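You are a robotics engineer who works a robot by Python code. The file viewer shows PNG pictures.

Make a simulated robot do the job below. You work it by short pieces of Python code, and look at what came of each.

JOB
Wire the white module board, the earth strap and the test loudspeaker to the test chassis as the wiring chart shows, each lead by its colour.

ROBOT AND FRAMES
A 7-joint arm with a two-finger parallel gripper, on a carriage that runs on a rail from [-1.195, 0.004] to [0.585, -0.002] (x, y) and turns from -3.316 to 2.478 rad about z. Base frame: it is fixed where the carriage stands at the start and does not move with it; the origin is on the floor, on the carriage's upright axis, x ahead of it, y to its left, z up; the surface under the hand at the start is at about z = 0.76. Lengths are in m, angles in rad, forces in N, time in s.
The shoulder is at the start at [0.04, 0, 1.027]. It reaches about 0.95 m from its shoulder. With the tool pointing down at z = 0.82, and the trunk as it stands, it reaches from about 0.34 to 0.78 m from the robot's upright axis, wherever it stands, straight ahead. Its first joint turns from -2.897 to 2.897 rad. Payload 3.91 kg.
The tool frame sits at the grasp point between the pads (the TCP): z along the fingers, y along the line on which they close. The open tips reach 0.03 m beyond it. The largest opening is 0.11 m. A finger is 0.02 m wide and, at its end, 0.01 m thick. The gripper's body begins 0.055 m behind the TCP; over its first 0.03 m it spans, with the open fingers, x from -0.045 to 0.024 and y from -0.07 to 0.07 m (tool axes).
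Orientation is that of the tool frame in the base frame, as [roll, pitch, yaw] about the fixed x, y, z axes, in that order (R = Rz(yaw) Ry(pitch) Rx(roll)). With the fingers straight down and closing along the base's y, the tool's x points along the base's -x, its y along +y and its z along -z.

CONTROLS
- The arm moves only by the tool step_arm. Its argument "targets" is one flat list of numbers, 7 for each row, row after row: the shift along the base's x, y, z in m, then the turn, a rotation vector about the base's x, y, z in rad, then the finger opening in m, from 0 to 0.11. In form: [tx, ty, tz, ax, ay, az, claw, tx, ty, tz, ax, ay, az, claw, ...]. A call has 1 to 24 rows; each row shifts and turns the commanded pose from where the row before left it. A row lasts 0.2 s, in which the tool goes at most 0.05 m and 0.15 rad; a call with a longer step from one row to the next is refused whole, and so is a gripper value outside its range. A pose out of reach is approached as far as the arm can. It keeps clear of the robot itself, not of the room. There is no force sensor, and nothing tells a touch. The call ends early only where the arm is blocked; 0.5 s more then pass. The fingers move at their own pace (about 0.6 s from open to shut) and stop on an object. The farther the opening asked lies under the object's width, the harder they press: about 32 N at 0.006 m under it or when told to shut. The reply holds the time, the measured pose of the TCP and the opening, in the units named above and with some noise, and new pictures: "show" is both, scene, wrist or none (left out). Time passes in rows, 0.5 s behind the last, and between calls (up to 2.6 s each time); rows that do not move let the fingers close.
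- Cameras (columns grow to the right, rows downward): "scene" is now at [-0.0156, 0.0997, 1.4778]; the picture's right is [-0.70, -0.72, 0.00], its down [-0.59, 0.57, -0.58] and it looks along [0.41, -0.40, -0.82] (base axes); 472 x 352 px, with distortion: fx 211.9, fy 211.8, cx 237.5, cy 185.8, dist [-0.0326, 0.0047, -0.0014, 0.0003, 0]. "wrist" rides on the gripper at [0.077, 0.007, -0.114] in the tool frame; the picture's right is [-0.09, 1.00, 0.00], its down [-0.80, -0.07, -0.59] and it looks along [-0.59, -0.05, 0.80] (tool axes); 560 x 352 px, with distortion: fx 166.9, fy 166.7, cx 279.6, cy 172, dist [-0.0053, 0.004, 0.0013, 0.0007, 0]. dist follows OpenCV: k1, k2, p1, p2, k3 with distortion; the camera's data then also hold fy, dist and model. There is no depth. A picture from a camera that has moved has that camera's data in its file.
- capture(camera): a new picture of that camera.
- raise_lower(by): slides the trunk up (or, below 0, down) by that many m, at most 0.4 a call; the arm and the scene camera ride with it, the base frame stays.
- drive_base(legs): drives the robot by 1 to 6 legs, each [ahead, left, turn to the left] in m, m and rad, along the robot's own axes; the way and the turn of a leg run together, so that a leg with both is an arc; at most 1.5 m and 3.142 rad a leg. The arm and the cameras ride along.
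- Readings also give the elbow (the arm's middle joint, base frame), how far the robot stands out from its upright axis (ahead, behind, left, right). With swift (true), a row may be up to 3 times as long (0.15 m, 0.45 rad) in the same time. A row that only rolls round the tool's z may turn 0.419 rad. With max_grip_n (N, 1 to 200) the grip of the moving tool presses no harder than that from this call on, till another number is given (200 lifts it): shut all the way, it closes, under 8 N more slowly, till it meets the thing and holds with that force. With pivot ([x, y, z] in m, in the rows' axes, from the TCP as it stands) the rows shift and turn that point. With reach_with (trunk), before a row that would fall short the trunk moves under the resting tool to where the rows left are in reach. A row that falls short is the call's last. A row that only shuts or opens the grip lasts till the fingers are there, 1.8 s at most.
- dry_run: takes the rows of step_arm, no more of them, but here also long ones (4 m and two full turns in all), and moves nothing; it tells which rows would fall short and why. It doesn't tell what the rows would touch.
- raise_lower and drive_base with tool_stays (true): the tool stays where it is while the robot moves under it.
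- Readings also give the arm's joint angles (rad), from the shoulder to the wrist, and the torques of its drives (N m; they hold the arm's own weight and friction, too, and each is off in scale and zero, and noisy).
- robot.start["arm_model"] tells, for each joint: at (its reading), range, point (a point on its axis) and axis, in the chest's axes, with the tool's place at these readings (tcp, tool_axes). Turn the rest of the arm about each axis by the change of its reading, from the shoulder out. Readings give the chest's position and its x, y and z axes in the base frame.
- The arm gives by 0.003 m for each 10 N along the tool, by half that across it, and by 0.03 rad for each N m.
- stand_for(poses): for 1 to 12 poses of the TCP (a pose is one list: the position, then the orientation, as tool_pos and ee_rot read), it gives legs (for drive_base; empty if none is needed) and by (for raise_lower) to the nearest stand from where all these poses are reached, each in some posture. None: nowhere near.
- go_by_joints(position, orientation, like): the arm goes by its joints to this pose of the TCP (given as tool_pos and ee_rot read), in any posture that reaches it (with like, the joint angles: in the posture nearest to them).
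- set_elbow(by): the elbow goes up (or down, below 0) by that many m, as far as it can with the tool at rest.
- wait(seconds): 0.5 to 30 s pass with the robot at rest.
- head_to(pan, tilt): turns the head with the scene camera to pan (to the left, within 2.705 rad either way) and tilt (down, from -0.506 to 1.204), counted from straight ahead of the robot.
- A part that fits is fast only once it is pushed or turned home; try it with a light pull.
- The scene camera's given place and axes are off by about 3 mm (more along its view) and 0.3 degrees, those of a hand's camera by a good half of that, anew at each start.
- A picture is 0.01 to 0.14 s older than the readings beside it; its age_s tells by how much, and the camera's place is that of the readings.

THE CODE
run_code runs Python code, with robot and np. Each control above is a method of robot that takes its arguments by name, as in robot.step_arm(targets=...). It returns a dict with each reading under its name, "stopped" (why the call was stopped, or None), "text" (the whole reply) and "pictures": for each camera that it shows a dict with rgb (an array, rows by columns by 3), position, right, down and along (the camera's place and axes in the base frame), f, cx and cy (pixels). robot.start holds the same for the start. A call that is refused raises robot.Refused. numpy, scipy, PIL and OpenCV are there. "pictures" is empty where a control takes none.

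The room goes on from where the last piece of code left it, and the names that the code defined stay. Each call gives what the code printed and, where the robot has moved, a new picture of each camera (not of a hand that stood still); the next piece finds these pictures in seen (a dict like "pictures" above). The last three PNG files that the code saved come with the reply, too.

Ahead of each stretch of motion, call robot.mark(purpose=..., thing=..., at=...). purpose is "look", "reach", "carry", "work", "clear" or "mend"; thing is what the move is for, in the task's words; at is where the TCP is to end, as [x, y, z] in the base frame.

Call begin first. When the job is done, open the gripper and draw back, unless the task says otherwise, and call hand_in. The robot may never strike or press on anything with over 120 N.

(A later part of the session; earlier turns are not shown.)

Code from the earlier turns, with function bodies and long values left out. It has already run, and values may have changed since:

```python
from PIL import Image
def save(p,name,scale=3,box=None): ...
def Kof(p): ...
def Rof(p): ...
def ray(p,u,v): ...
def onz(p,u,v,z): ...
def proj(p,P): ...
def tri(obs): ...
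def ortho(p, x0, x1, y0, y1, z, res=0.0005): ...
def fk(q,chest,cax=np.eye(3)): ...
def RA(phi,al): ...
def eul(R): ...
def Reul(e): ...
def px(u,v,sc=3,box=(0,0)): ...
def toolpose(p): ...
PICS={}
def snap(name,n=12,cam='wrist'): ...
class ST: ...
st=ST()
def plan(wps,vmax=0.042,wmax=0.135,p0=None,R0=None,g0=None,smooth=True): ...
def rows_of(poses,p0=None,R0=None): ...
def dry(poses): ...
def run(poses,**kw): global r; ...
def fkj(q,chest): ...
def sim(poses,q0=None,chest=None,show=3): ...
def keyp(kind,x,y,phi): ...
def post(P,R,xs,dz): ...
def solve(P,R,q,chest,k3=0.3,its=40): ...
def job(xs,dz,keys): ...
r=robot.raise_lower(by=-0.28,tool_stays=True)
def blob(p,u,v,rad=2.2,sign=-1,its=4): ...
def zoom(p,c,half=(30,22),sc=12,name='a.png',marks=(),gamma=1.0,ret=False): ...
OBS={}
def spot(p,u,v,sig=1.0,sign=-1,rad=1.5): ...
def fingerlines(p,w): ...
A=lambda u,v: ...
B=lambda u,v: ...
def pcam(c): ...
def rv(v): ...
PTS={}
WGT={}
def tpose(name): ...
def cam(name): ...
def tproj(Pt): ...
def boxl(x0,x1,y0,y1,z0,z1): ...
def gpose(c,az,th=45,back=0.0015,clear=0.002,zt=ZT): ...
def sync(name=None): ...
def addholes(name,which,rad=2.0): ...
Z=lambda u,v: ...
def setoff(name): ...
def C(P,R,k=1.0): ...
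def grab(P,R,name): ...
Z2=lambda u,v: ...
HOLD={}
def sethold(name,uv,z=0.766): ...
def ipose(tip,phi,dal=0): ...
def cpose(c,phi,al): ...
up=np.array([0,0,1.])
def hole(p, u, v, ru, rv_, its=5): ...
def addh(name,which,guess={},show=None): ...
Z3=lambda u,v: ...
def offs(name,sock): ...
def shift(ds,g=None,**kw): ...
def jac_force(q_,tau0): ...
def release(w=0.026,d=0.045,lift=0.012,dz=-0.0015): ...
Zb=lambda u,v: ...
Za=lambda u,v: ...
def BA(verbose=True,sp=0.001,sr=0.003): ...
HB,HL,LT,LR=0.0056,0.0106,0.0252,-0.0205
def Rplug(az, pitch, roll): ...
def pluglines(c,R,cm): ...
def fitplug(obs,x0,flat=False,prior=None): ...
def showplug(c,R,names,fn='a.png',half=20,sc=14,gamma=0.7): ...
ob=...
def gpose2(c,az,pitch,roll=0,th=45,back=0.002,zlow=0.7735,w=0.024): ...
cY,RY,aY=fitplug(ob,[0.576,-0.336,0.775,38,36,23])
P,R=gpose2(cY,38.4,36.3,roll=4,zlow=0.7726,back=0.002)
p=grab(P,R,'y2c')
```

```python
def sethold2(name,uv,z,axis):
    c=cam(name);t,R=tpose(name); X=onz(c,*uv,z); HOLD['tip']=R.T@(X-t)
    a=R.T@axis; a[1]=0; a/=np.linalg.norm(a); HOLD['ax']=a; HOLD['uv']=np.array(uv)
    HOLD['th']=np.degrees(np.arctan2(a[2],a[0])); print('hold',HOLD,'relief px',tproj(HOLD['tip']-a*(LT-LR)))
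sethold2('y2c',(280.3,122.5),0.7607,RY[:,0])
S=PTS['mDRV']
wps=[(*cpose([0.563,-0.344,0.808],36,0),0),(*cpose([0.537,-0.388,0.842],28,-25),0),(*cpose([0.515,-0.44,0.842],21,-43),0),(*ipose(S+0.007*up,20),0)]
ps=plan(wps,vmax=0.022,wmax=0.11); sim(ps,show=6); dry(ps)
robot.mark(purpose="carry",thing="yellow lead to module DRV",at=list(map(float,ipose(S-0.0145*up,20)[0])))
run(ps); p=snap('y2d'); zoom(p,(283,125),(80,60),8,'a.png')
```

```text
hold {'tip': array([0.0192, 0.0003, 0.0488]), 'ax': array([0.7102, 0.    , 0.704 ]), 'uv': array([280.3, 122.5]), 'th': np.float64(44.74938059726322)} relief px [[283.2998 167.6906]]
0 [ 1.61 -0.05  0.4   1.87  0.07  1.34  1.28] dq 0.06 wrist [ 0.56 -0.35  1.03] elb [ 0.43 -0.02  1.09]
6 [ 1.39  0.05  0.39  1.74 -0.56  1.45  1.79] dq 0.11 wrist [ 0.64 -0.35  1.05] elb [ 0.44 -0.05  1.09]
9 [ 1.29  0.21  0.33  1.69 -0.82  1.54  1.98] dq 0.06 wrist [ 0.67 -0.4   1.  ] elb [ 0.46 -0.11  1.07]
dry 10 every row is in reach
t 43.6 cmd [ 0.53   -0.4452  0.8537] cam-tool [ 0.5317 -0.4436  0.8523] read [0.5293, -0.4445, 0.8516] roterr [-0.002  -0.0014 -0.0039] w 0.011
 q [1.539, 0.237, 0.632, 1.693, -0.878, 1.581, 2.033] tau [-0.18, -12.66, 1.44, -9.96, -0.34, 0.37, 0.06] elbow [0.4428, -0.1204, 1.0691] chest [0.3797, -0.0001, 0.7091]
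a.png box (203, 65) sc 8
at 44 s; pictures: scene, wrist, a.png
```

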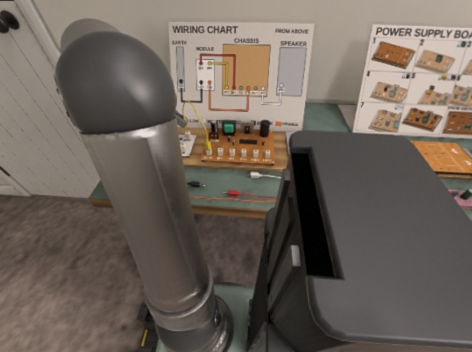

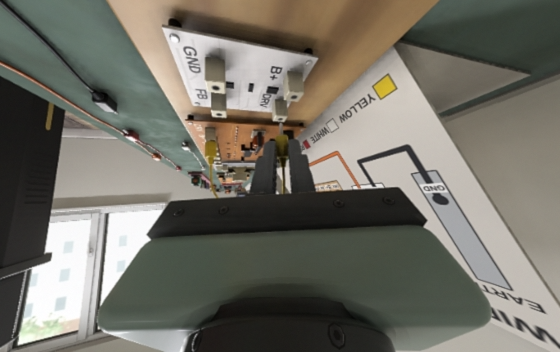

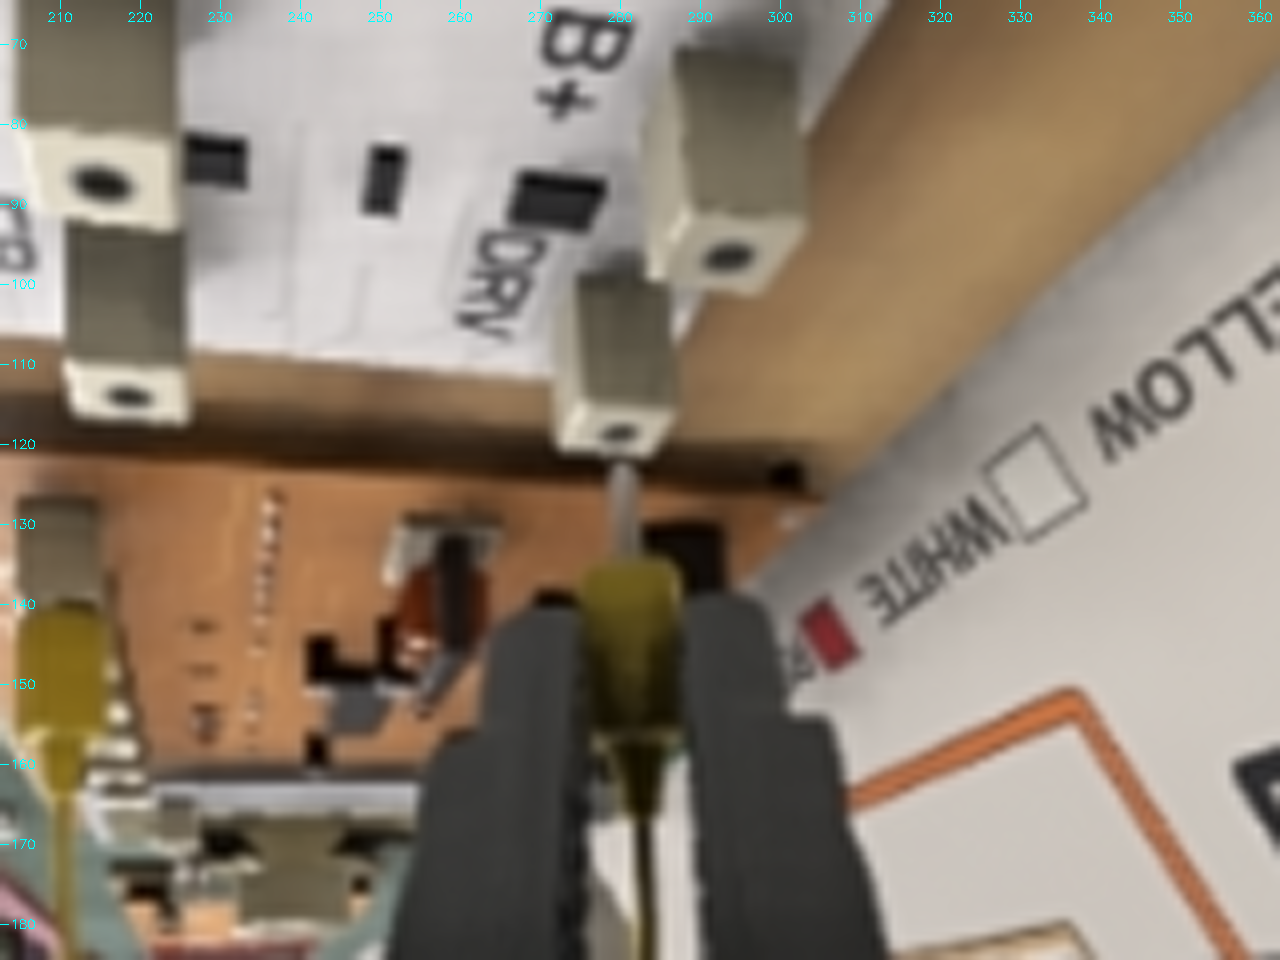

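```python
Z4=lambda u,v:px(u,v,8,(203,65))
addh('y2d',['mGND','mFB','mB','mDRV'],dict(mGND=Z4(101,184),mFB=Z4(128,396),mB=Z4(729,257),mDRV=Z4(618,433)),'b.png')
OBS['y2d','k_wh']=Z4(1034,485);OBS['y2d','k_red']=Z4(829,636);OBS['y2d','k_o1']=Z4(1071,702)
def colcent(p,uv,rad,fn):
    im=np.asarray(p['rgb'],float);Y,X=np.mgrid[:im.shape[0],:im.shape[1]];m=(X-uv[0])**2+(Y-uv[1])**2<rad**2
    f=fn(im);w=np.clip((f-0.4*f[m].max())/(0.2*f[m].max()),0,1)*m; return float((w*X).sum()/w.sum()),float((w*Y).sum()/w.sum())
yel=lambda im:np.minimum(im[...,0],im[...,1])-im[...,2]
OBS['y2d','k_ye']=colcent(PICS['y2d'],(385,86),18,yel)
BA(); sethold2('y2c',(280.3,122.5),0.7607,RY[:,0]); d=offs('y2d','mDRV'); setoff('y2d')
zoom(PICS['y2d'],(282,140),(24,30),16,'a.png',gamma=0.8)
```

```text
mGND [215.33  87.57] d [-1.55  0.56]
mFB [218.69 114.17] d [-1.49  0.51]
mB [293.63  96.72] d [-1.16  0.63]
mDRV [279.98 118.74] d [-1.    0.52]
dt [ 1.4561 -1.9611  0.5279] [0.4838 0.3893 0.6189] dr [ 1.1315 -1.3556  1.0589] [1.608  1.5973 1.8545] gap 1.4387687929079902
rms 0.1626037007679508
bc [ 0.6794 -0.3447  0.7703] [1.1 0.7 1.9]
cAV [ 0.3705 -0.3789  0.799 ] [0.4 0.4 0.4]
cB [ 0.4024 -0.3791  0.799 ] [0.4 0.4 0.4]
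cDRV [ 0.4344 -0.3792  0.799 ] [0.4 0.4 0.4]
cFB [ 0.3386 -0.3788  0.799 ] [0.5 0.4 0.4]
cKEY [ 0.3066 -0.3787  0.799 ] [0.6 0.5 0.5]
cSPK [ 0.2747 -0.3785  0.799 ] [0.7 0.5 0.5]
eGND [ 0.6394 -0.3967  0.7994] [0.7 0.6 0.9]
es1 [ 0.6489 -0.3662  0.7811] [0.9 0.8 2.2]
es2 [ 0.6488 -0.4964  0.7811] [0.9 1.7 1.9]
es3 [ 0.6259 -0.4965  0.7832] [0.9 1.7 1.9]
mB [ 0.5482 -0.4527  0.7989] [0.6 0.6 0.6]
mDRV [ 0.5102 -0.4525  0.7989] [0.5 0.5 0.6]
mFB [ 0.5104 -0.3944  0.7989] [0.6 0.5 0.6]
mGND [ 0.5484 -0.3945  0.7989] [0.6 0.5 0.6]
sSPK [ 0.1964 -0.3903  0.799 ] [1.1 0.9 1.1]
screw [ 0.4491 -0.3582  0.7812] [0.5 0.5 0.6]
t_blk [ 0.43   -0.2756  0.7663] [0.5 0.5 0.7]
t_or [ 0.5745 -0.2393  0.7642] [0.8 1.2 2.6]
y2b [ 0.5  0.1 -0.   0.8 -0.1 -0.2]
y2c [-0.4 -0.7 -0.2  0.2  0.3  0.9]
y2d [ 0.  -0.8 -0.4  0.2  0.1  0.5]
big y2b es3 [-1.4884  0.4245]
hold {'tip': array([0.0192, 0.0004, 0.0487]), 'ax': array([0.7102, 0.    , 0.704 ]), 'uv': array([280.3, 122.5]), 'th': np.float64(44.74944933107006)} relief px [[283.309  167.7323]]
tip-socket mm [1.92 0.57 4.97] along view -2.0 lateral 0.12 axis [ 0.0013 -0.0018 -1.    ]
off [ 1.7  0.8 -1.9] [-1.8 -1.3 -3.5]
a.png box (258, 110) sc 16
at 44 s; pictures: b.png, a.png
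```

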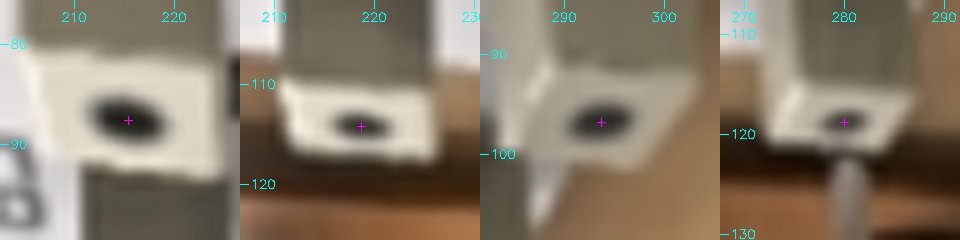

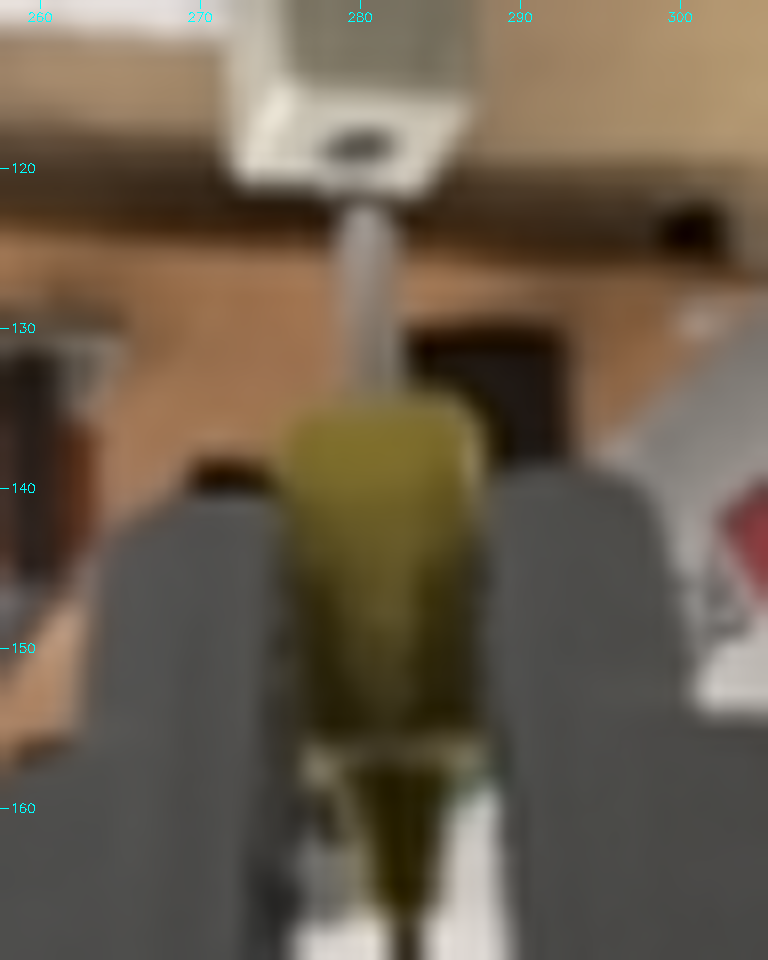

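```python
def pnp(name,which,extra={}):
    addh(name,which); BA(False)
def enter(d,depth=0.0045):
    tot=d[2]+depth; n=int(np.ceil((tot-0.001)/0.003))
    return shift([[-d[0],-d[1],-0.001],[0,0,-0.0005]]+[[0,0,-(tot-0.0015)/n]]*n)
tau0=r['joint torques']
robot.mark(purpose="work",thing="press yellow plug into module DRV",at=list(map(float,ipose(PTS['mDRV']-0.0145*up,20)[0])))
enter(d); p=snap('y2e'); pnp('y2e',['mGND','mFB','mB']); d=offs('y2e','mDRV'); print('F',jac_force(r,tau0)); setoff('y2e')
zoom(p,(282,140),(24,30),16,'a.png',gamma=0.8)
```

```text
t 44.9 cmd [ 0.5281 -0.4458  0.8443] cam-tool [ 0.5289 -0.4448  0.8426] read [0.5289, -0.4464, 0.8417] roterr [-0.0021 -0.0027 -0.0038] w 0.011
 q [1.58, 0.248, 0.679, 1.714, -0.89, 1.573, 2.056] tau [-0.88, -11.89, 1.79, -8.89, -0.08, 0.25, 0.04] elbow [0.441, -0.1225, 1.0714] chest [0.3797, 0.0, 0.7093]
mGND [214.67  97.61] d [0.34 0.15]
mFB [218.31 122.38] d [ 0.16 -0.03]
mB [294.74 105.71] d [-0.51  0.18]
big y2b es3 [-1.4984  0.4244]
tip-socket mm [-0.24  0.14 -4.05] along view 0.18 lateral -0.23 axis [ 0.0029 -0.0018 -1.    ]
F [-0.8795 -1.4073  2.2851]
off [ 1.4  1.  -1.4] [-1.8 -2.9 -3.8]
a.png box (258, 110) sc 16
at 45 s; pictures: scene, wrist, a.png
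```

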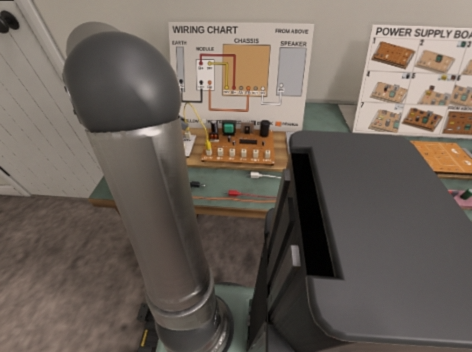

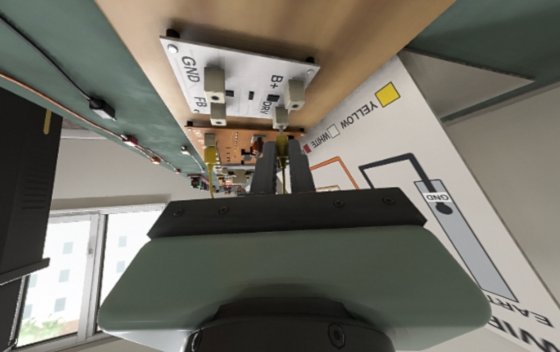

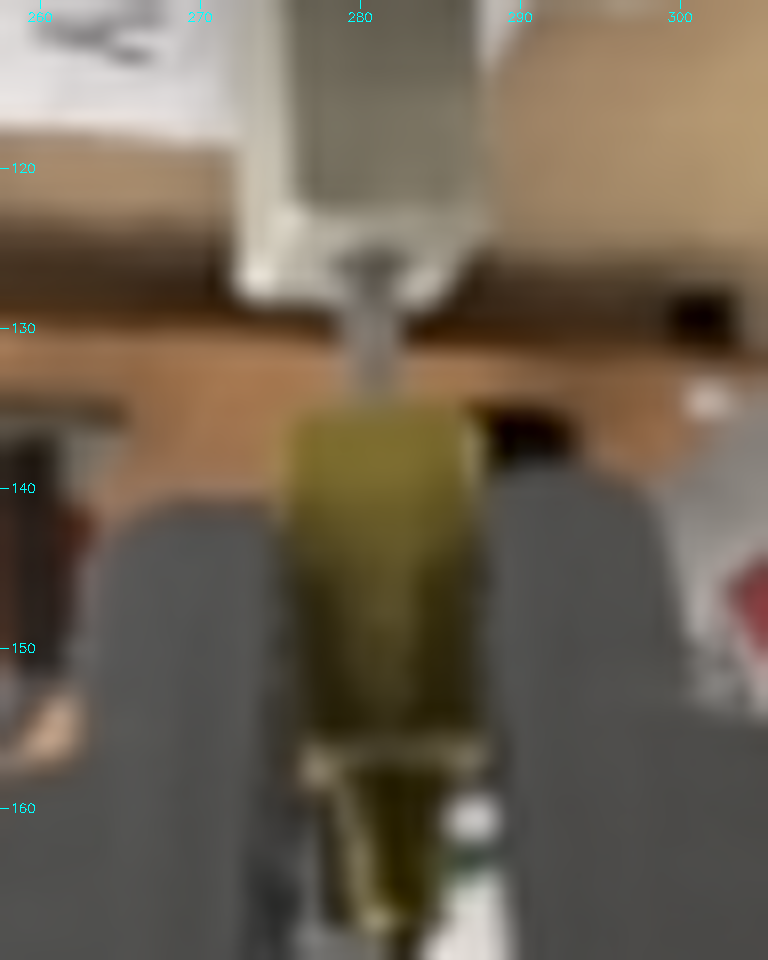

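```python
del OBS['y2b','es3']
def home(d,name,sock,which,thing,over=0.0034):
    tot=0.0145+d[2]+over
    shift([[0,0,-tot*0.3],[0,0,-tot*0.3],[0,0,-tot*0.25],[0,0,-tot*0.15]])
    p=snap(name); pnp(name,which); d=offs(name,sock); F=jac_force(r,tau0); print('F',F); setoff(name); return d,F
def pull(name,sock,which,thing,by=0.0057):
    robot.mark(purpose="work",thing="light pull on "+thing,at=list(map(float,st.p+[0,0,0.003])))
    shift([[0,0,by*0.55],[0,0,by*0.45]])
    p=snap(name); pnp(name,which); d=offs(name,sock); F=jac_force(r,tau0); print('F',F); setoff(name); return d,F
def side(names,c=(282,143),half=(24,30),sc=13,fn='a.png',gamma=0.8): Image.fromarray(np.hstack([zoom(PICS[a],c,half,sc,gamma=gamma,ret=True) for a in names])).save(fn)
d,F=home(d,'y2f','mDRV',['mGND','mFB','mB'],'')
if d[2]<-0.0138:
    pull('y2g','mDRV',['mGND','mFB','mB'],'yellow plug in module DRV'); side(['y2f','y2g'])
else: side(['y2e','y2f'])
```

```text
t 45.9 cmd [ 0.5281 -0.4458  0.8304] cam-tool [ 0.5297 -0.445   0.8319] read [0.528, -0.4446, 0.833] roterr [-0.0056  0.0013 -0.0022] w 0.011
 q [1.571, 0.255, 0.672, 1.737, -0.901, 1.555, 2.082] tau [-0.36, -7.49, 0.46, -4.85, 0.74, -0.2, 0.1] elbow [0.4414, -0.1224, 1.0682] chest [0.3797, 0.0002, 0.7094]
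mGND [214.8  112.35] d [ 0.65 -0.85]
mFB [218.35 133.57] d [ 0.41 -0.74]
mB [295.8  118.33] d [ 0.24 -0.78]
tip-socket mm [ -0.16   0.02 -14.28] along view 0.14 lateral -0.14 axis [-0.0014 -0.0055 -1.    ]
F [ 1.4328 -2.7783 12.8444]
off [1.6 1.  2. ] [-5.5  1.4 -2.2]
t 46.5 cmd [ 0.5281 -0.4458  0.8361] cam-tool [ 0.5294 -0.4461  0.8323] read [0.5277, -0.4449, 0.8332] roterr [ 0.0008 -0.0065 -0.0005] w 0.011
 q [1.573, 0.253, 0.668, 1.731, -0.89, 1.553, 2.072] tau [0.75, -13.52, 0.54, -10.69, -0.67, 0.95, 0.02] elbow [0.442, -0.1264, 1.0703] chest [0.3798, -0.0001, 0.709]
mGND [214.69 111.4 ] d [ 1.74 -0.17]
mFB [218.35 133.43] d [1.42 0.01]
mB [295.56 118.05] d [ 1.   -0.18]
tip-socket mm [  0.08  -0.05 -14.35] along view -0.06 lateral 0.05 axis [ 0.007   0.0008 -1.    ]
F [ 2.1421  0.2819 -2.2462]
off [ 1.5  0.6 -3.6] [ 0.8 -7.  -0.9]
at 47 s; pictures: scene, wrist, a.png
```

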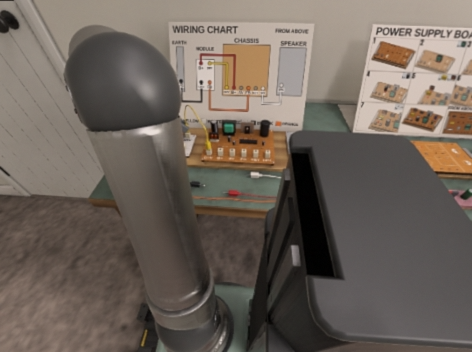

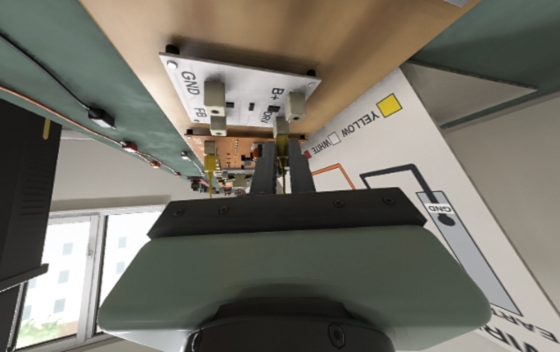

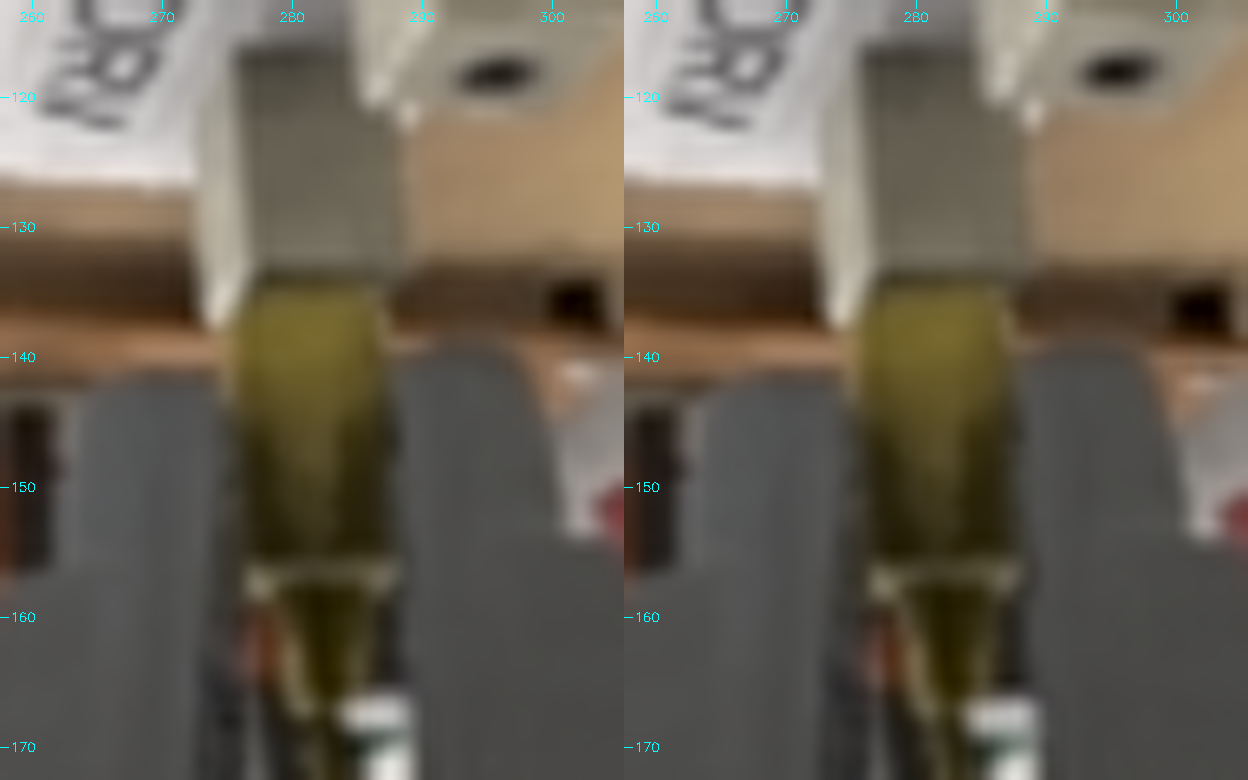

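```python
BA()
ob={'v1b':[('tip',(329.3,90.5)),('mid',(328.7,73.6))],'y1a':[('tip',Z(1097,403))],'w1':[('mid',(340.8,178.6))]}
cR,RR_,aR=fitplug(ob,[0.355,-0.256,0.766,2,0,0],flat=True)
showplug(cR,RR_,['v1b','y1a','y1b'],half=24,sc=11)
zoom(PICS['y2d'],(130,135),(60,40),10,'b.png',gamma=0.7)
for nm,uv in [('v1b',(337,74)),('v1b',(337,62)),('v1b',(337.2,84))]:
    print([onz(cam(nm),*uv,z) for z in (0.7617,0.766)])
```

```text
dt [ 1.4961 -1.9962  0.3618] [0.4688 0.3832 0.5953] dr [ 1.0676 -1.1847  1.2087] [1.5919 1.5709 1.8139] gap 1.5080716784307846
rms 0.08572879504351648
bc [ 0.6796 -0.3448  0.77  ] [1.1 0.7 1.8]
cAV [ 0.3704 -0.379   0.799 ] [0.4 0.4 0.4]
cB [ 0.4024 -0.3791  0.799 ] [0.4 0.3 0.4]
cDRV [ 0.4344 -0.3793  0.799 ] [0.4 0.3 0.4]
cFB [ 0.3384 -0.3789  0.799 ] [0.5 0.4 0.4]
cKEY [ 0.3065 -0.3787  0.799 ] [0.5 0.4 0.4]
cSPK [ 0.2745 -0.3786  0.799 ] [0.6 0.5 0.5]
eGND [ 0.6394 -0.397   0.7992] [0.7 0.6 0.9]
es1 [ 0.6491 -0.3664  0.7807] [0.8 0.8 2.2]
es2 [ 0.6489 -0.4968  0.7811] [0.9 1.7 1.9]
es3 [ 0.6248 -0.4951  0.7845] [0.9 1.7 1.9]
mB [ 0.5482 -0.4527  0.7988] [0.5 0.4 0.5]
mDRV [ 0.5101 -0.4527  0.7988] [0.4 0.4 0.5]
mFB [ 0.5104 -0.3946  0.7988] [0.5 0.4 0.5]
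mGND [ 0.5484 -0.3947  0.7988] [0.5 0.4 0.5]
sSPK [ 0.1962 -0.3904  0.799 ] [1.1 0.9 1.1]
screw [ 0.4491 -0.3582  0.7812] [0.5 0.4 0.6]
t_blk [ 0.4299 -0.2757  0.7662] [0.5 0.5 0.6]
t_or [ 0.5744 -0.2395  0.7646] [0.8 1.2 2.5]
y2e [ 0.4 -0.2  0.1  0.2  0.   0.1]
y2f [-0.   0.1  0.5  0.2  0.1  0.1]
y2g [ 0.2  0.9  0.2 -0.  -0.5 -0.4]
plug [ 0.3562 -0.2552  0.7662] az,pitch,roll [-2.7  0.   0. ] sd [0.5 0.7 0.1 2.  0.1 0.1] cost 1.3 tip [ 0.3813 -0.2563  0.7662] lowest corner 0.7606
b.png box (70, 95) sc 10
[array([ 0.3544, -0.2409,  0.7617]), array([ 0.3569, -0.2424,  0.766 ])]
[array([ 0.3351, -0.2394,  0.7617]), array([ 0.338 , -0.2409,  0.766 ])]
[array([ 0.3704, -0.2419,  0.7617]), array([ 0.3727, -0.2433,  0.766 ])]
at 47 s; pictures: a.png, b.png
```

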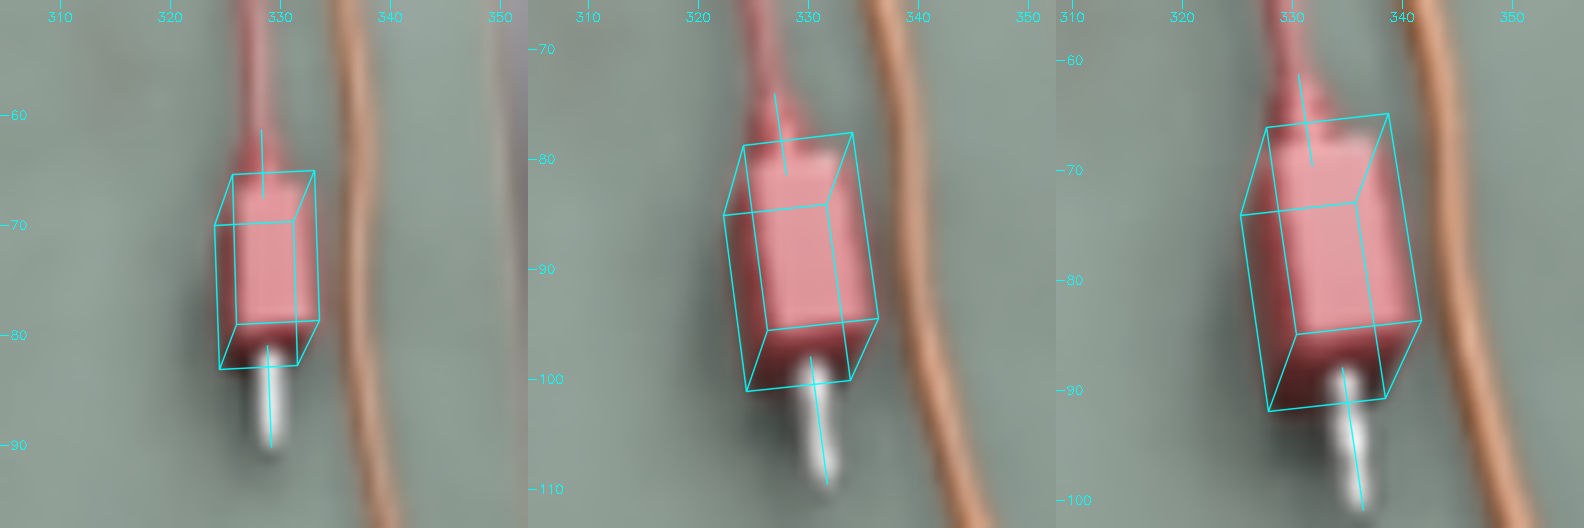

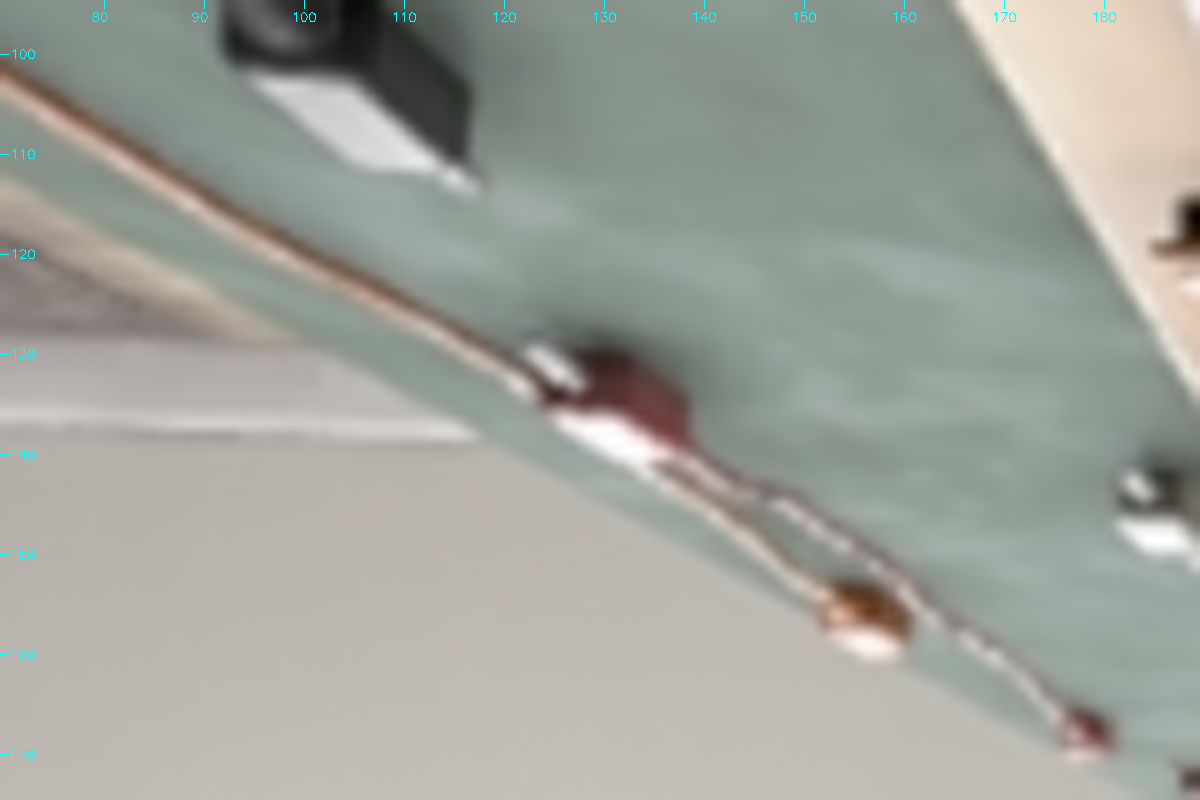

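```python
ZT=0.7602
rel,wa=release()
P,R=gpose(cR,-2.7,clear=0.0036,back=0.001,zt=ZT)
ps=rel+plan([wa,([0.545,-0.335,0.90],RA(12,-15),0.024),([0.41,-0.265,0.865],RA(2,28),0.021),(P+[-0.002,0,0.024],R,0.021,0.025)],p0=rel[-1][0],g0=0.026)
sim(ps,show=6); dry(ps)
robot.mark(purpose="clear",thing="yellow plug in module DRV",at=list(map(float,wa[0])))
run(ps[:6]); snap('y2h')
robot.mark(purpose="reach",thing="red lead, chassis-end plug",at=list(map(float,P)))
run(ps[6:]); p=snap('r1a')
zoom(PICS['y2h'],(270,115),(100,85),6,'a.png'); zoom(p,(330,125),(110,75),6,'b.png')
```

```text
0 [ 1.56  0.25  0.65  1.73 -0.89  1.55  2.06] dq 0.02 wrist [ 0.66 -0.4   0.98] elb [ 0.44 -0.12  1.07]
6 [ 1.47  0.03  0.47  1.67 -0.44  1.59  1.91] dq 0.16 wrist [ 0.64 -0.35  1.08] elb [ 0.44 -0.04  1.09]
12 [ 1.58 -0.32 -0.1   2.02  0.28  1.49  1.36] dq 0.13 wrist [ 0.38 -0.28  1.07] elb [0.42 0.08 1.08]
17 [ 1.82 -0.12 -0.46  2.15  0.55  1.62  0.81] dq 0.11 wrist [ 0.19 -0.25  0.96] elb [0.41 0.02 1.09]
dry 18 every row is in reach
t 48.1 cmd [ 0.5554 -0.3997  0.8916] cam-tool [ 0.5583 -0.3994  0.8894] read [0.556, -0.4005, 0.8902] roterr [-0.0001 -0.0021 -0.0034] w 0.0258
 q [1.58, 0.131, 0.667, 1.627, -0.611, 1.625, 1.976] tau [-0.88, -10.43, 1.02, -10.71, -0.27, 0.37, 0.02] elbow [0.4432, -0.0789, 1.08] chest [0.3797, -0.0002, 0.7092]
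t 51.0 cmd [ 0.339  -0.2545  0.8161] cam-tool [ 0.3409 -0.2535  0.8142] read [0.3406, -0.2555, 0.8137] roterr [ 0.0046 -0.0013 -0.0058] w 0.0212
 q [1.957, -0.113, -0.323, 2.155, 0.562, 1.623, 0.798] tau [-0.31, -6.59, 0.04, -9.24, 0.56, 0.74, 0.01] elbow [0.41, 0.0089, 1.0896] chest [0.3797, -0.0001, 0.709]
a.png box (170, 30) sc 6
b.png box (220, 50) sc 6
at 51 s; pictures: scene, wrist, a.png, b.png
```

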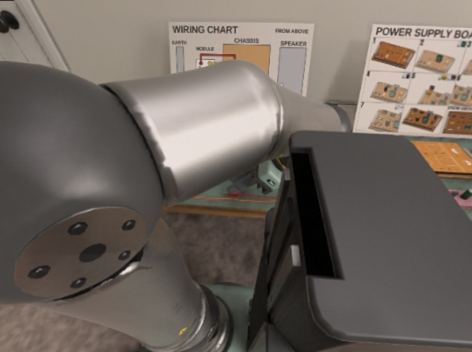

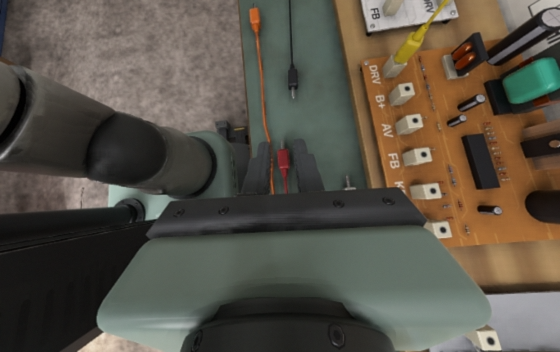

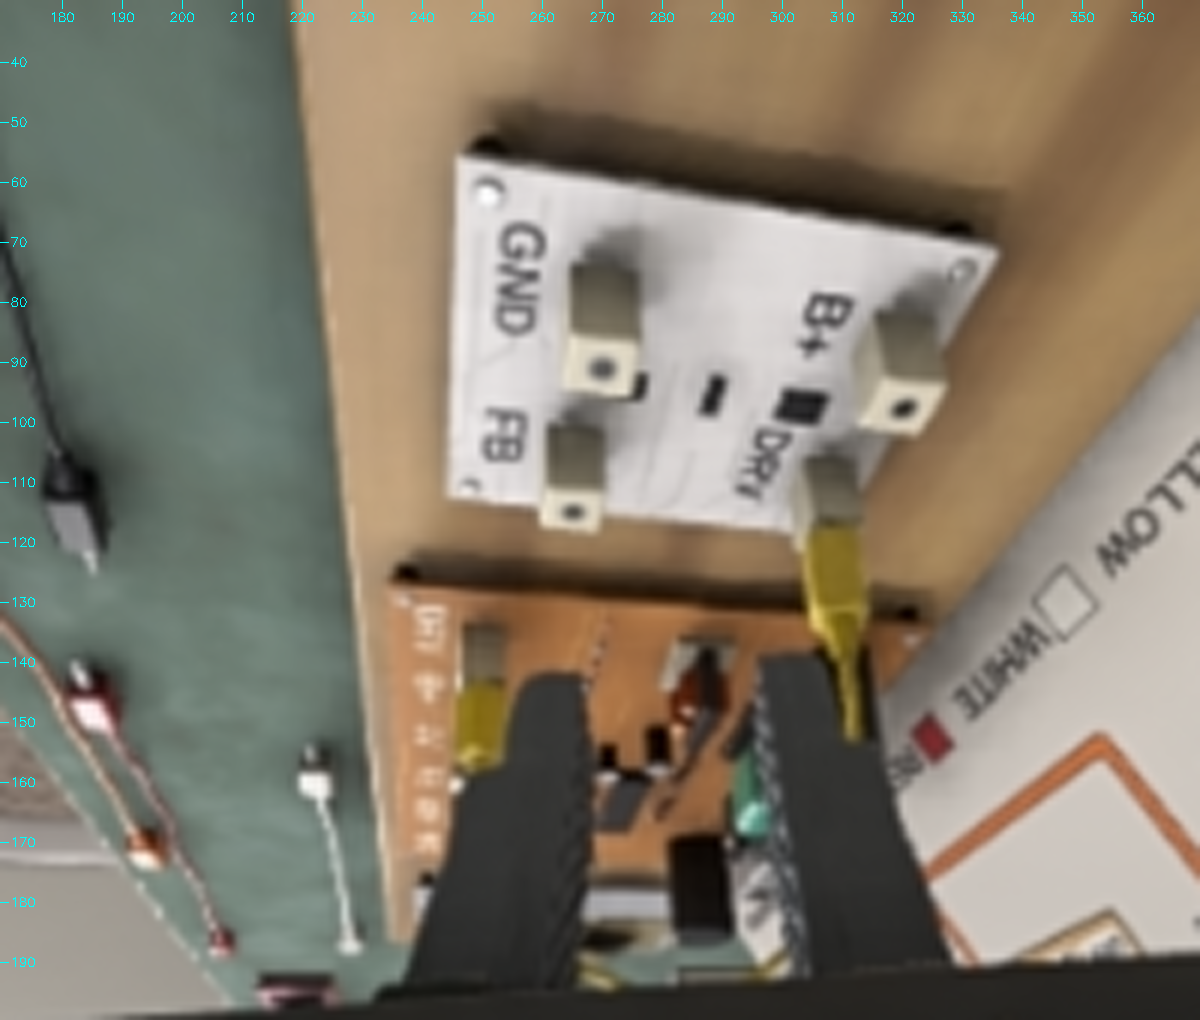

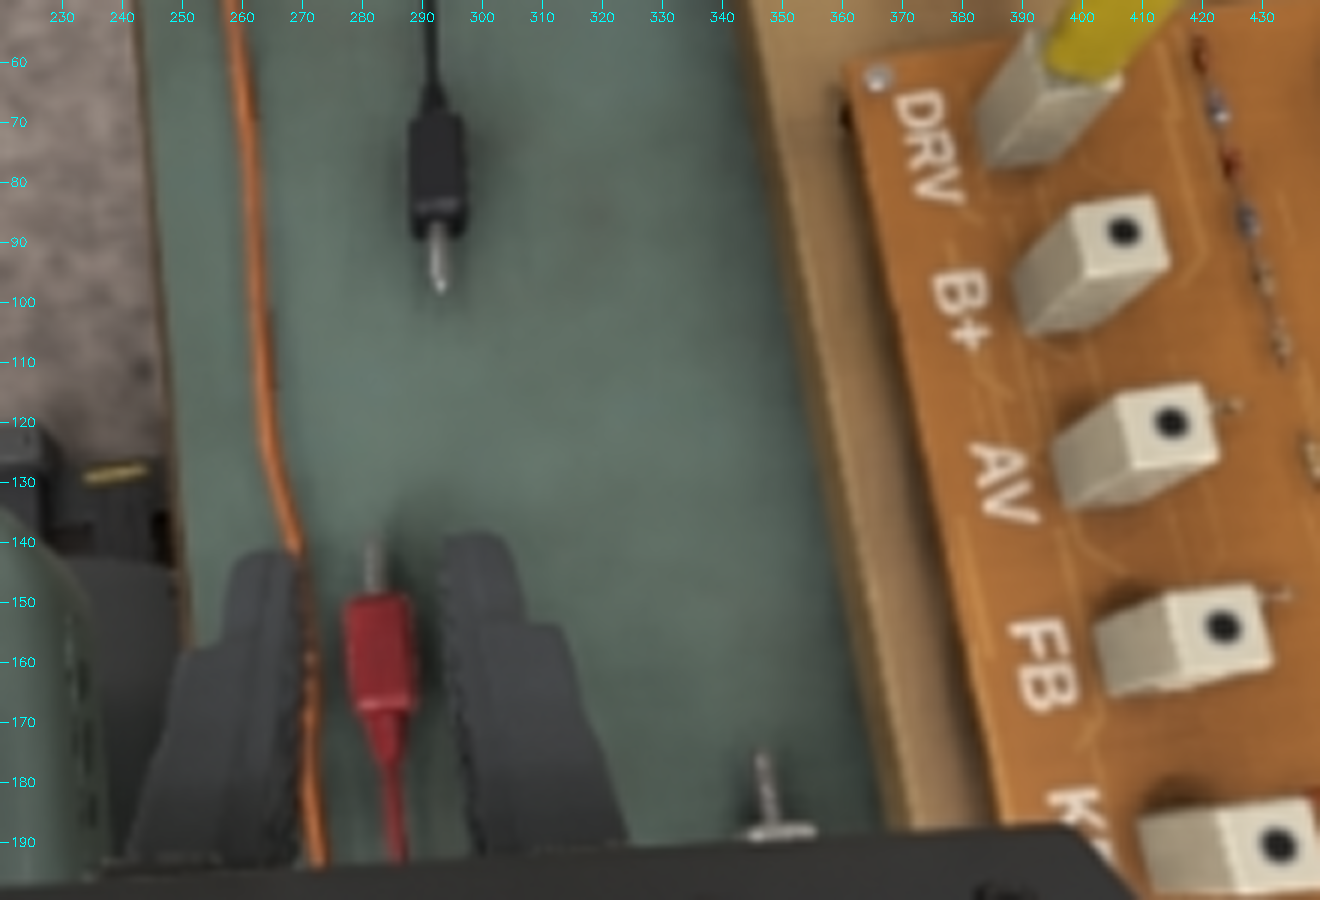

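```python
addh('y2h',['mGND','mFB','mB'])
addh('r1a',['cB','cAV','cFB','cKEY','cSPK','sSPK'],show='b.png')
Z5=lambda u,v:px(u,v,6,(220,50)); OBS['r1a','t_blk']=Z5(441,295); WGT['r1a','t_blk']=0.6
BA()
ob={'v1b':[('tip',(329.3,90.5))],'y1a':[('tip',Z(1097,403))],'r1a':[('tip',Z5(373,538)),('rel',Z5(391,762)),('c',Z5(346,597)),('c',Z5(409,592)),('c',Z5(353,710)),('c',Z5(414,705))]}
cR,RR_,aR=fitplug(ob,[0.355,-0.256,0.766,-2,0,0],flat=True); showplug(cR,RR_,['r1a'],half=30,sc=14); setoff('r1a')
```

```text
mGND [270.01  91.03] d [-0.45 -0.98]
mFB [265.08 114.9 ] d [-0.47 -0.75]
mB [320.19  97.67] d [-0.15 -0.96]
cB [406.81  88.14] d [-1.6  -0.36]
cAV [414.8  120.02] d [-1.72 -0.33]
cFB [423.43 154.07] d [-1.77 -0.27]
cKEY [432.68 190.49] d [-1.82 -0.25]
cSPK [442.61 229.51] d [-1.95 -0.35]
sSPK [490.33 340.75] d [-2.3  0.5]
dt [ 1.5284 -1.81    0.2547] [0.4103 0.3694 0.5673] dr [ 1.3357 -1.2742  1.526 ] [1.5552 1.4407 1.7651] gap 1.5713784621005873
rms 0.09551997632857183
bc [ 0.6798 -0.3448  0.77  ] [1.  0.7 1.8]
cAV [ 0.3705 -0.3789  0.799 ] [0.4 0.3 0.4]
cB [ 0.4025 -0.379   0.799 ] [0.3 0.3 0.4]
cDRV [ 0.4345 -0.3791  0.799 ] [0.3 0.3 0.4]
cFB [ 0.3385 -0.3787  0.799 ] [0.4 0.4 0.4]
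cKEY [ 0.3065 -0.3786  0.799 ] [0.5 0.4 0.4]
cSPK [ 0.2746 -0.3784  0.799 ] [0.6 0.5 0.4]
eGND [ 0.6396 -0.3969  0.7993] [0.7 0.6 0.8]
es1 [ 0.6492 -0.3664  0.7808] [0.8 0.8 2.2]
es2 [ 0.649  -0.4967  0.7811] [0.9 1.7 1.9]
es3 [ 0.6249 -0.4951  0.7846] [0.8 1.7 1.9]
mB [ 0.5483 -0.4527  0.7988] [0.5 0.4 0.5]
mDRV [ 0.5103 -0.4526  0.7988] [0.4 0.4 0.5]
mFB [ 0.5106 -0.3945  0.7988] [0.5 0.4 0.5]
mGND [ 0.5486 -0.3947  0.7988] [0.5 0.4 0.5]
sSPK [ 0.1957 -0.3898  0.7992] [0.8 0.7 0.7]
screw [ 0.4492 -0.3581  0.7812] [0.5 0.4 0.6]
t_blk [ 0.4299 -0.2755  0.7661] [0.5 0.5 0.6]
t_or [ 0.5746 -0.2394  0.7647] [0.8 1.2 2.5]
y2g [ 0.3  1.   0.2  0.  -0.5 -0.4]
y2h [-0.6 -0.4  0.4 -0.5  0.6 -0. ]
r1a [-0.3 -1.1  0.1  0.6 -0.1 -0.1]
plug [ 0.3571 -0.2554  0.7662] az,pitch,roll [-2.6  0.   0. ] sd [0.3 0.3 0.1 0.9 0.1 0.1] cost 3.6 tip [ 0.3823 -0.2565  0.7662] lowest corner 0.7606
off [ 1.6 -0.1 -1.8] [ 5.2 -1.3 -5.9]
at 51 s; pictures: b.png, a.png
```

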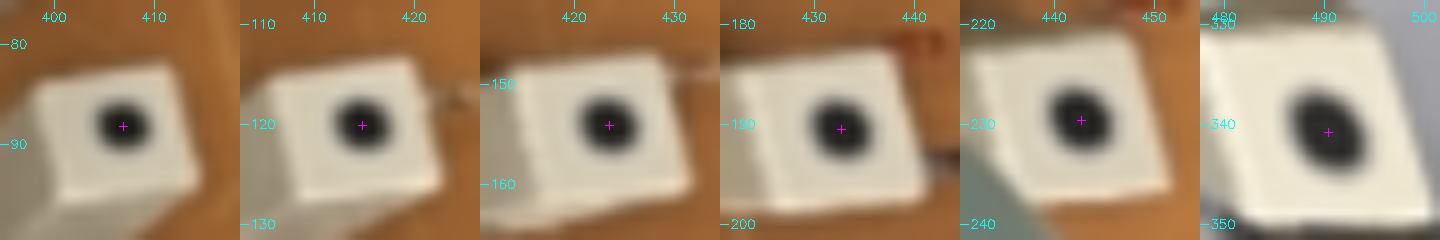

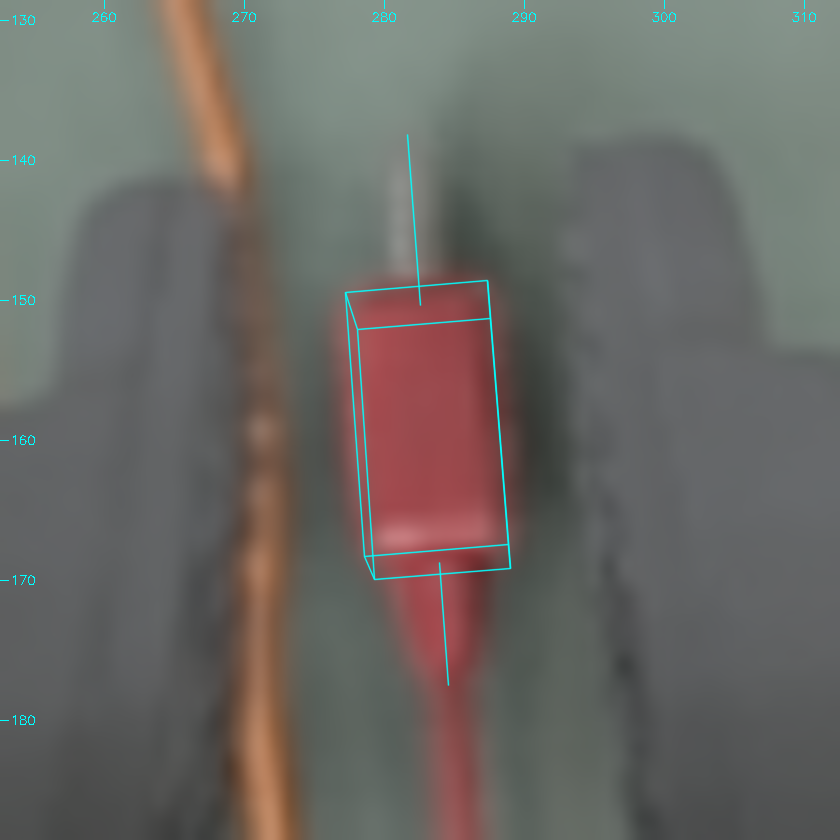

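```python
P,R=gpose(cR,-2.6,clear=0.0035,back=0.001,zt=ZT)
p=grab(P,R,'r1b'); pnp('r1b',['cB','cAV','cFB','cKEY','cSPK']); setoff('r1b')
showplug(cR,RR_,['r1b'],half=28,sc=16); zoom(p,(282,150),(28,28),16,'b.png',gamma=0.7)
print(proj(cam('r1b'),cR+RR_[:,0]*LT))
```

```text
t 52.3 cmd [ 0.3404 -0.2546  0.7938] cam-tool [ 0.3417 -0.2548  0.7928] read [0.3412, -0.2553, 0.7921] roterr [ 0.0016 -0.0072 -0.0058] w 0.0108
 q [1.951, -0.089, -0.333, 2.201, 0.567, 1.574, 0.74] tau [-0.57, -7.02, 0.51, -9.18, 0.48, 0.63, 0.06] elbow [0.4082, 0.0028, 1.089] chest [0.3797, -0.0001, 0.709]
cB [426.07  74.1 ] d [ 1.45 -0.57]
cAV [435.76 110.47] d [ 1.39 -0.37]
cFB [446.48 149.73] d [ 1.52 -0.15]
cKEY [458.12 192.28] d [1.6  0.03]
cSPK [471.04 238.8 ] d [1.73 0.29]
off [ 1.4  0.2 -1.4] [ 2.1 -6.9 -5.3]
b.png box (254, 122) sc 16
[[280.8394 131.8432]]
at 52 s; pictures: scene, wrist, a.png, b.png
```

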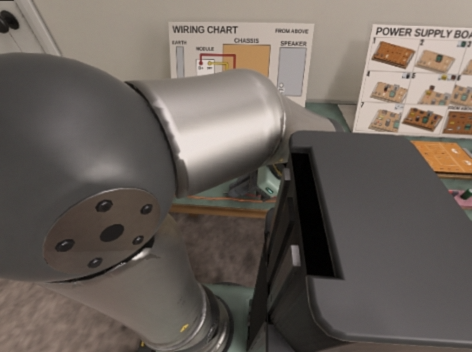

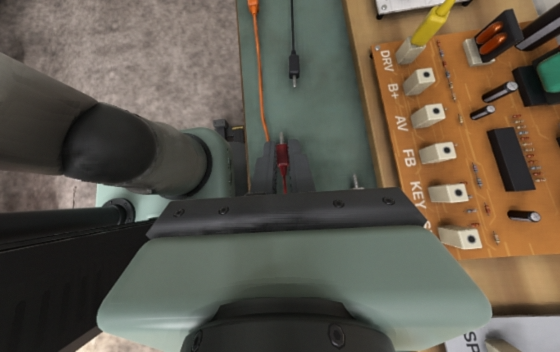

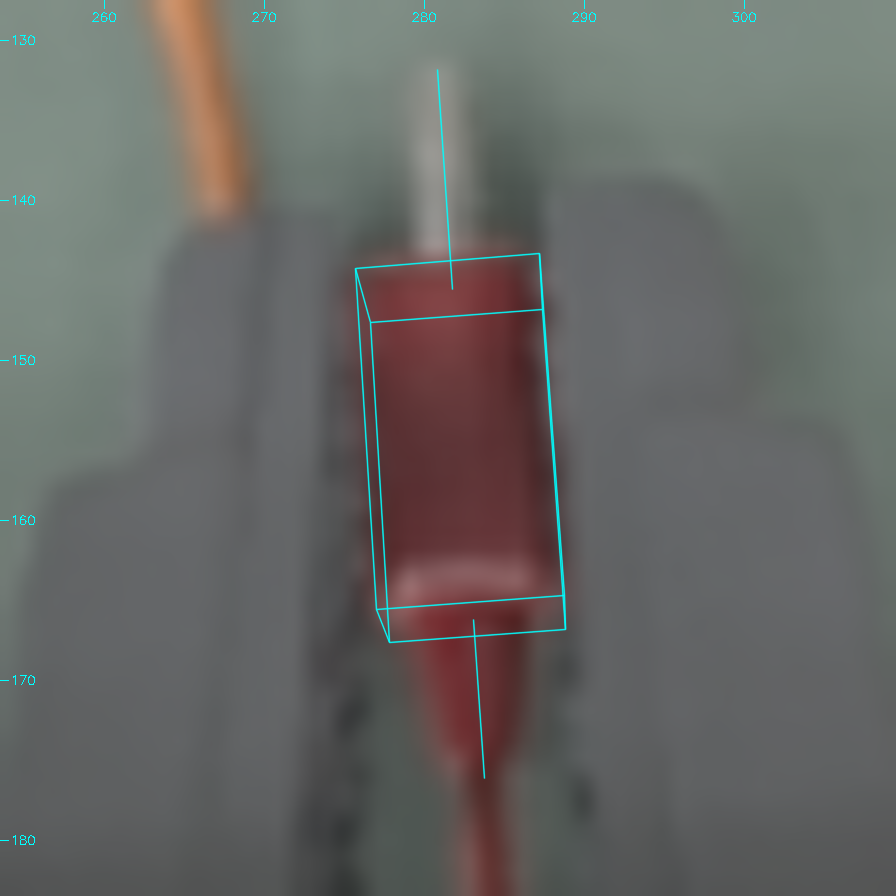

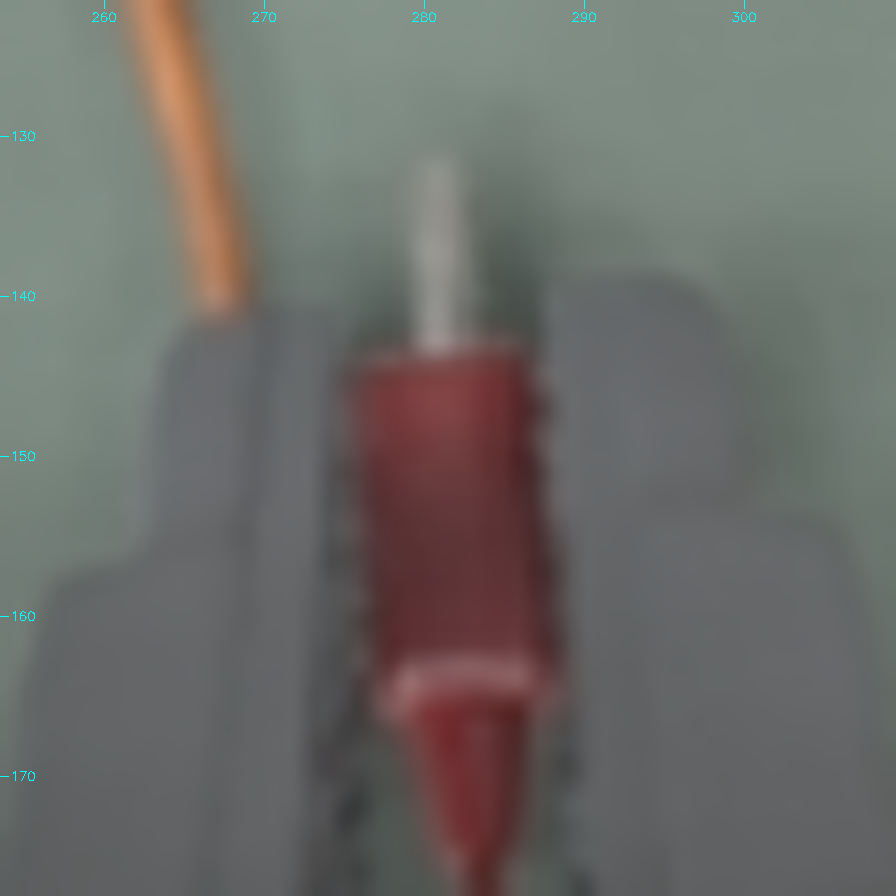

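```python
sethold('r1b',(280.7,131.5),0.7661)
S=PTS['cB']
wps=[(*cpose([0.371,-0.262,0.79],-1,38),0),(*cpose([0.40,-0.284,0.82],25,-5),0),(*cpose([0.405,-0.335,0.835],72,-40),0),(*ipose(S+0.007*up,86),0)]
ps=plan(wps,vmax=0.022,wmax=0.12); sim(ps,show=6); dry(ps)
robot.mark(purpose="carry",thing="red lead to chassis B+",at=list(map(float,ipose(S-0.0145*up,86)[0])))
run(ps); p=snap('r1c'); zoom(p,(270,125),(110,65),6,'a.png')
```

```text
hold {'tip': array([0.0101, 0.0001, 0.0477]), 'ax': array([0.7031, 0.    , 0.7111]), 'uv': array([280.7, 131.5]), 'th': np.float64(45.32345025867473)}
0 [ 1.94 -0.15 -0.26  2.16  0.53  1.56  0.85] dq 0.11 wrist [ 0.22 -0.26  0.97] elb [0.42 0.02 1.09]
6 [ 1.81 -0.32  0.07  2.08  0.14  1.4   1.05] dq 0.07 wrist [ 0.38 -0.28  1.05] elb [0.44 0.08 1.08]
12 [ 1.67 -0.46  0.16  2.19 -0.17  1.11  0.88] dq 0.07 wrist [ 0.45 -0.23  1.04] elb [0.44 0.13 1.07]
18 [ 1.47 -0.54 -0.02  2.36 -0.32  0.62  0.46] dq 0.12 wrist [ 0.43 -0.19  1.  ] elb [0.4  0.16 1.05]
19 [ 1.38 -0.5  -0.14  2.36 -0.3   0.52  0.31] dq 0.15 wrist [ 0.41 -0.21  0.99] elb [0.39 0.15 1.06]
dry 20 every row is in reach
t 56.8 cmd [ 0.4042 -0.3528  0.8471] cam-tool [ 0.4045 -0.352   0.8439] read [0.4046, -0.3517, 0.8445] roterr [-0.0028  0.0048 -0.007 ] w 0.0108
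 q [1.449, -0.499, -0.089, 2.37, -0.239, 0.501, 0.26] tau [-0.31, -2.51, 1.07, -11.46, 0.01, -0.88, 0.09] elbow [0.3973, 0.1439, 1.0593] chest [0.3797, 0.0, 0.7092]
a.png box (160, 60) sc 6
at 57 s; pictures: scene, wrist, a.png
```

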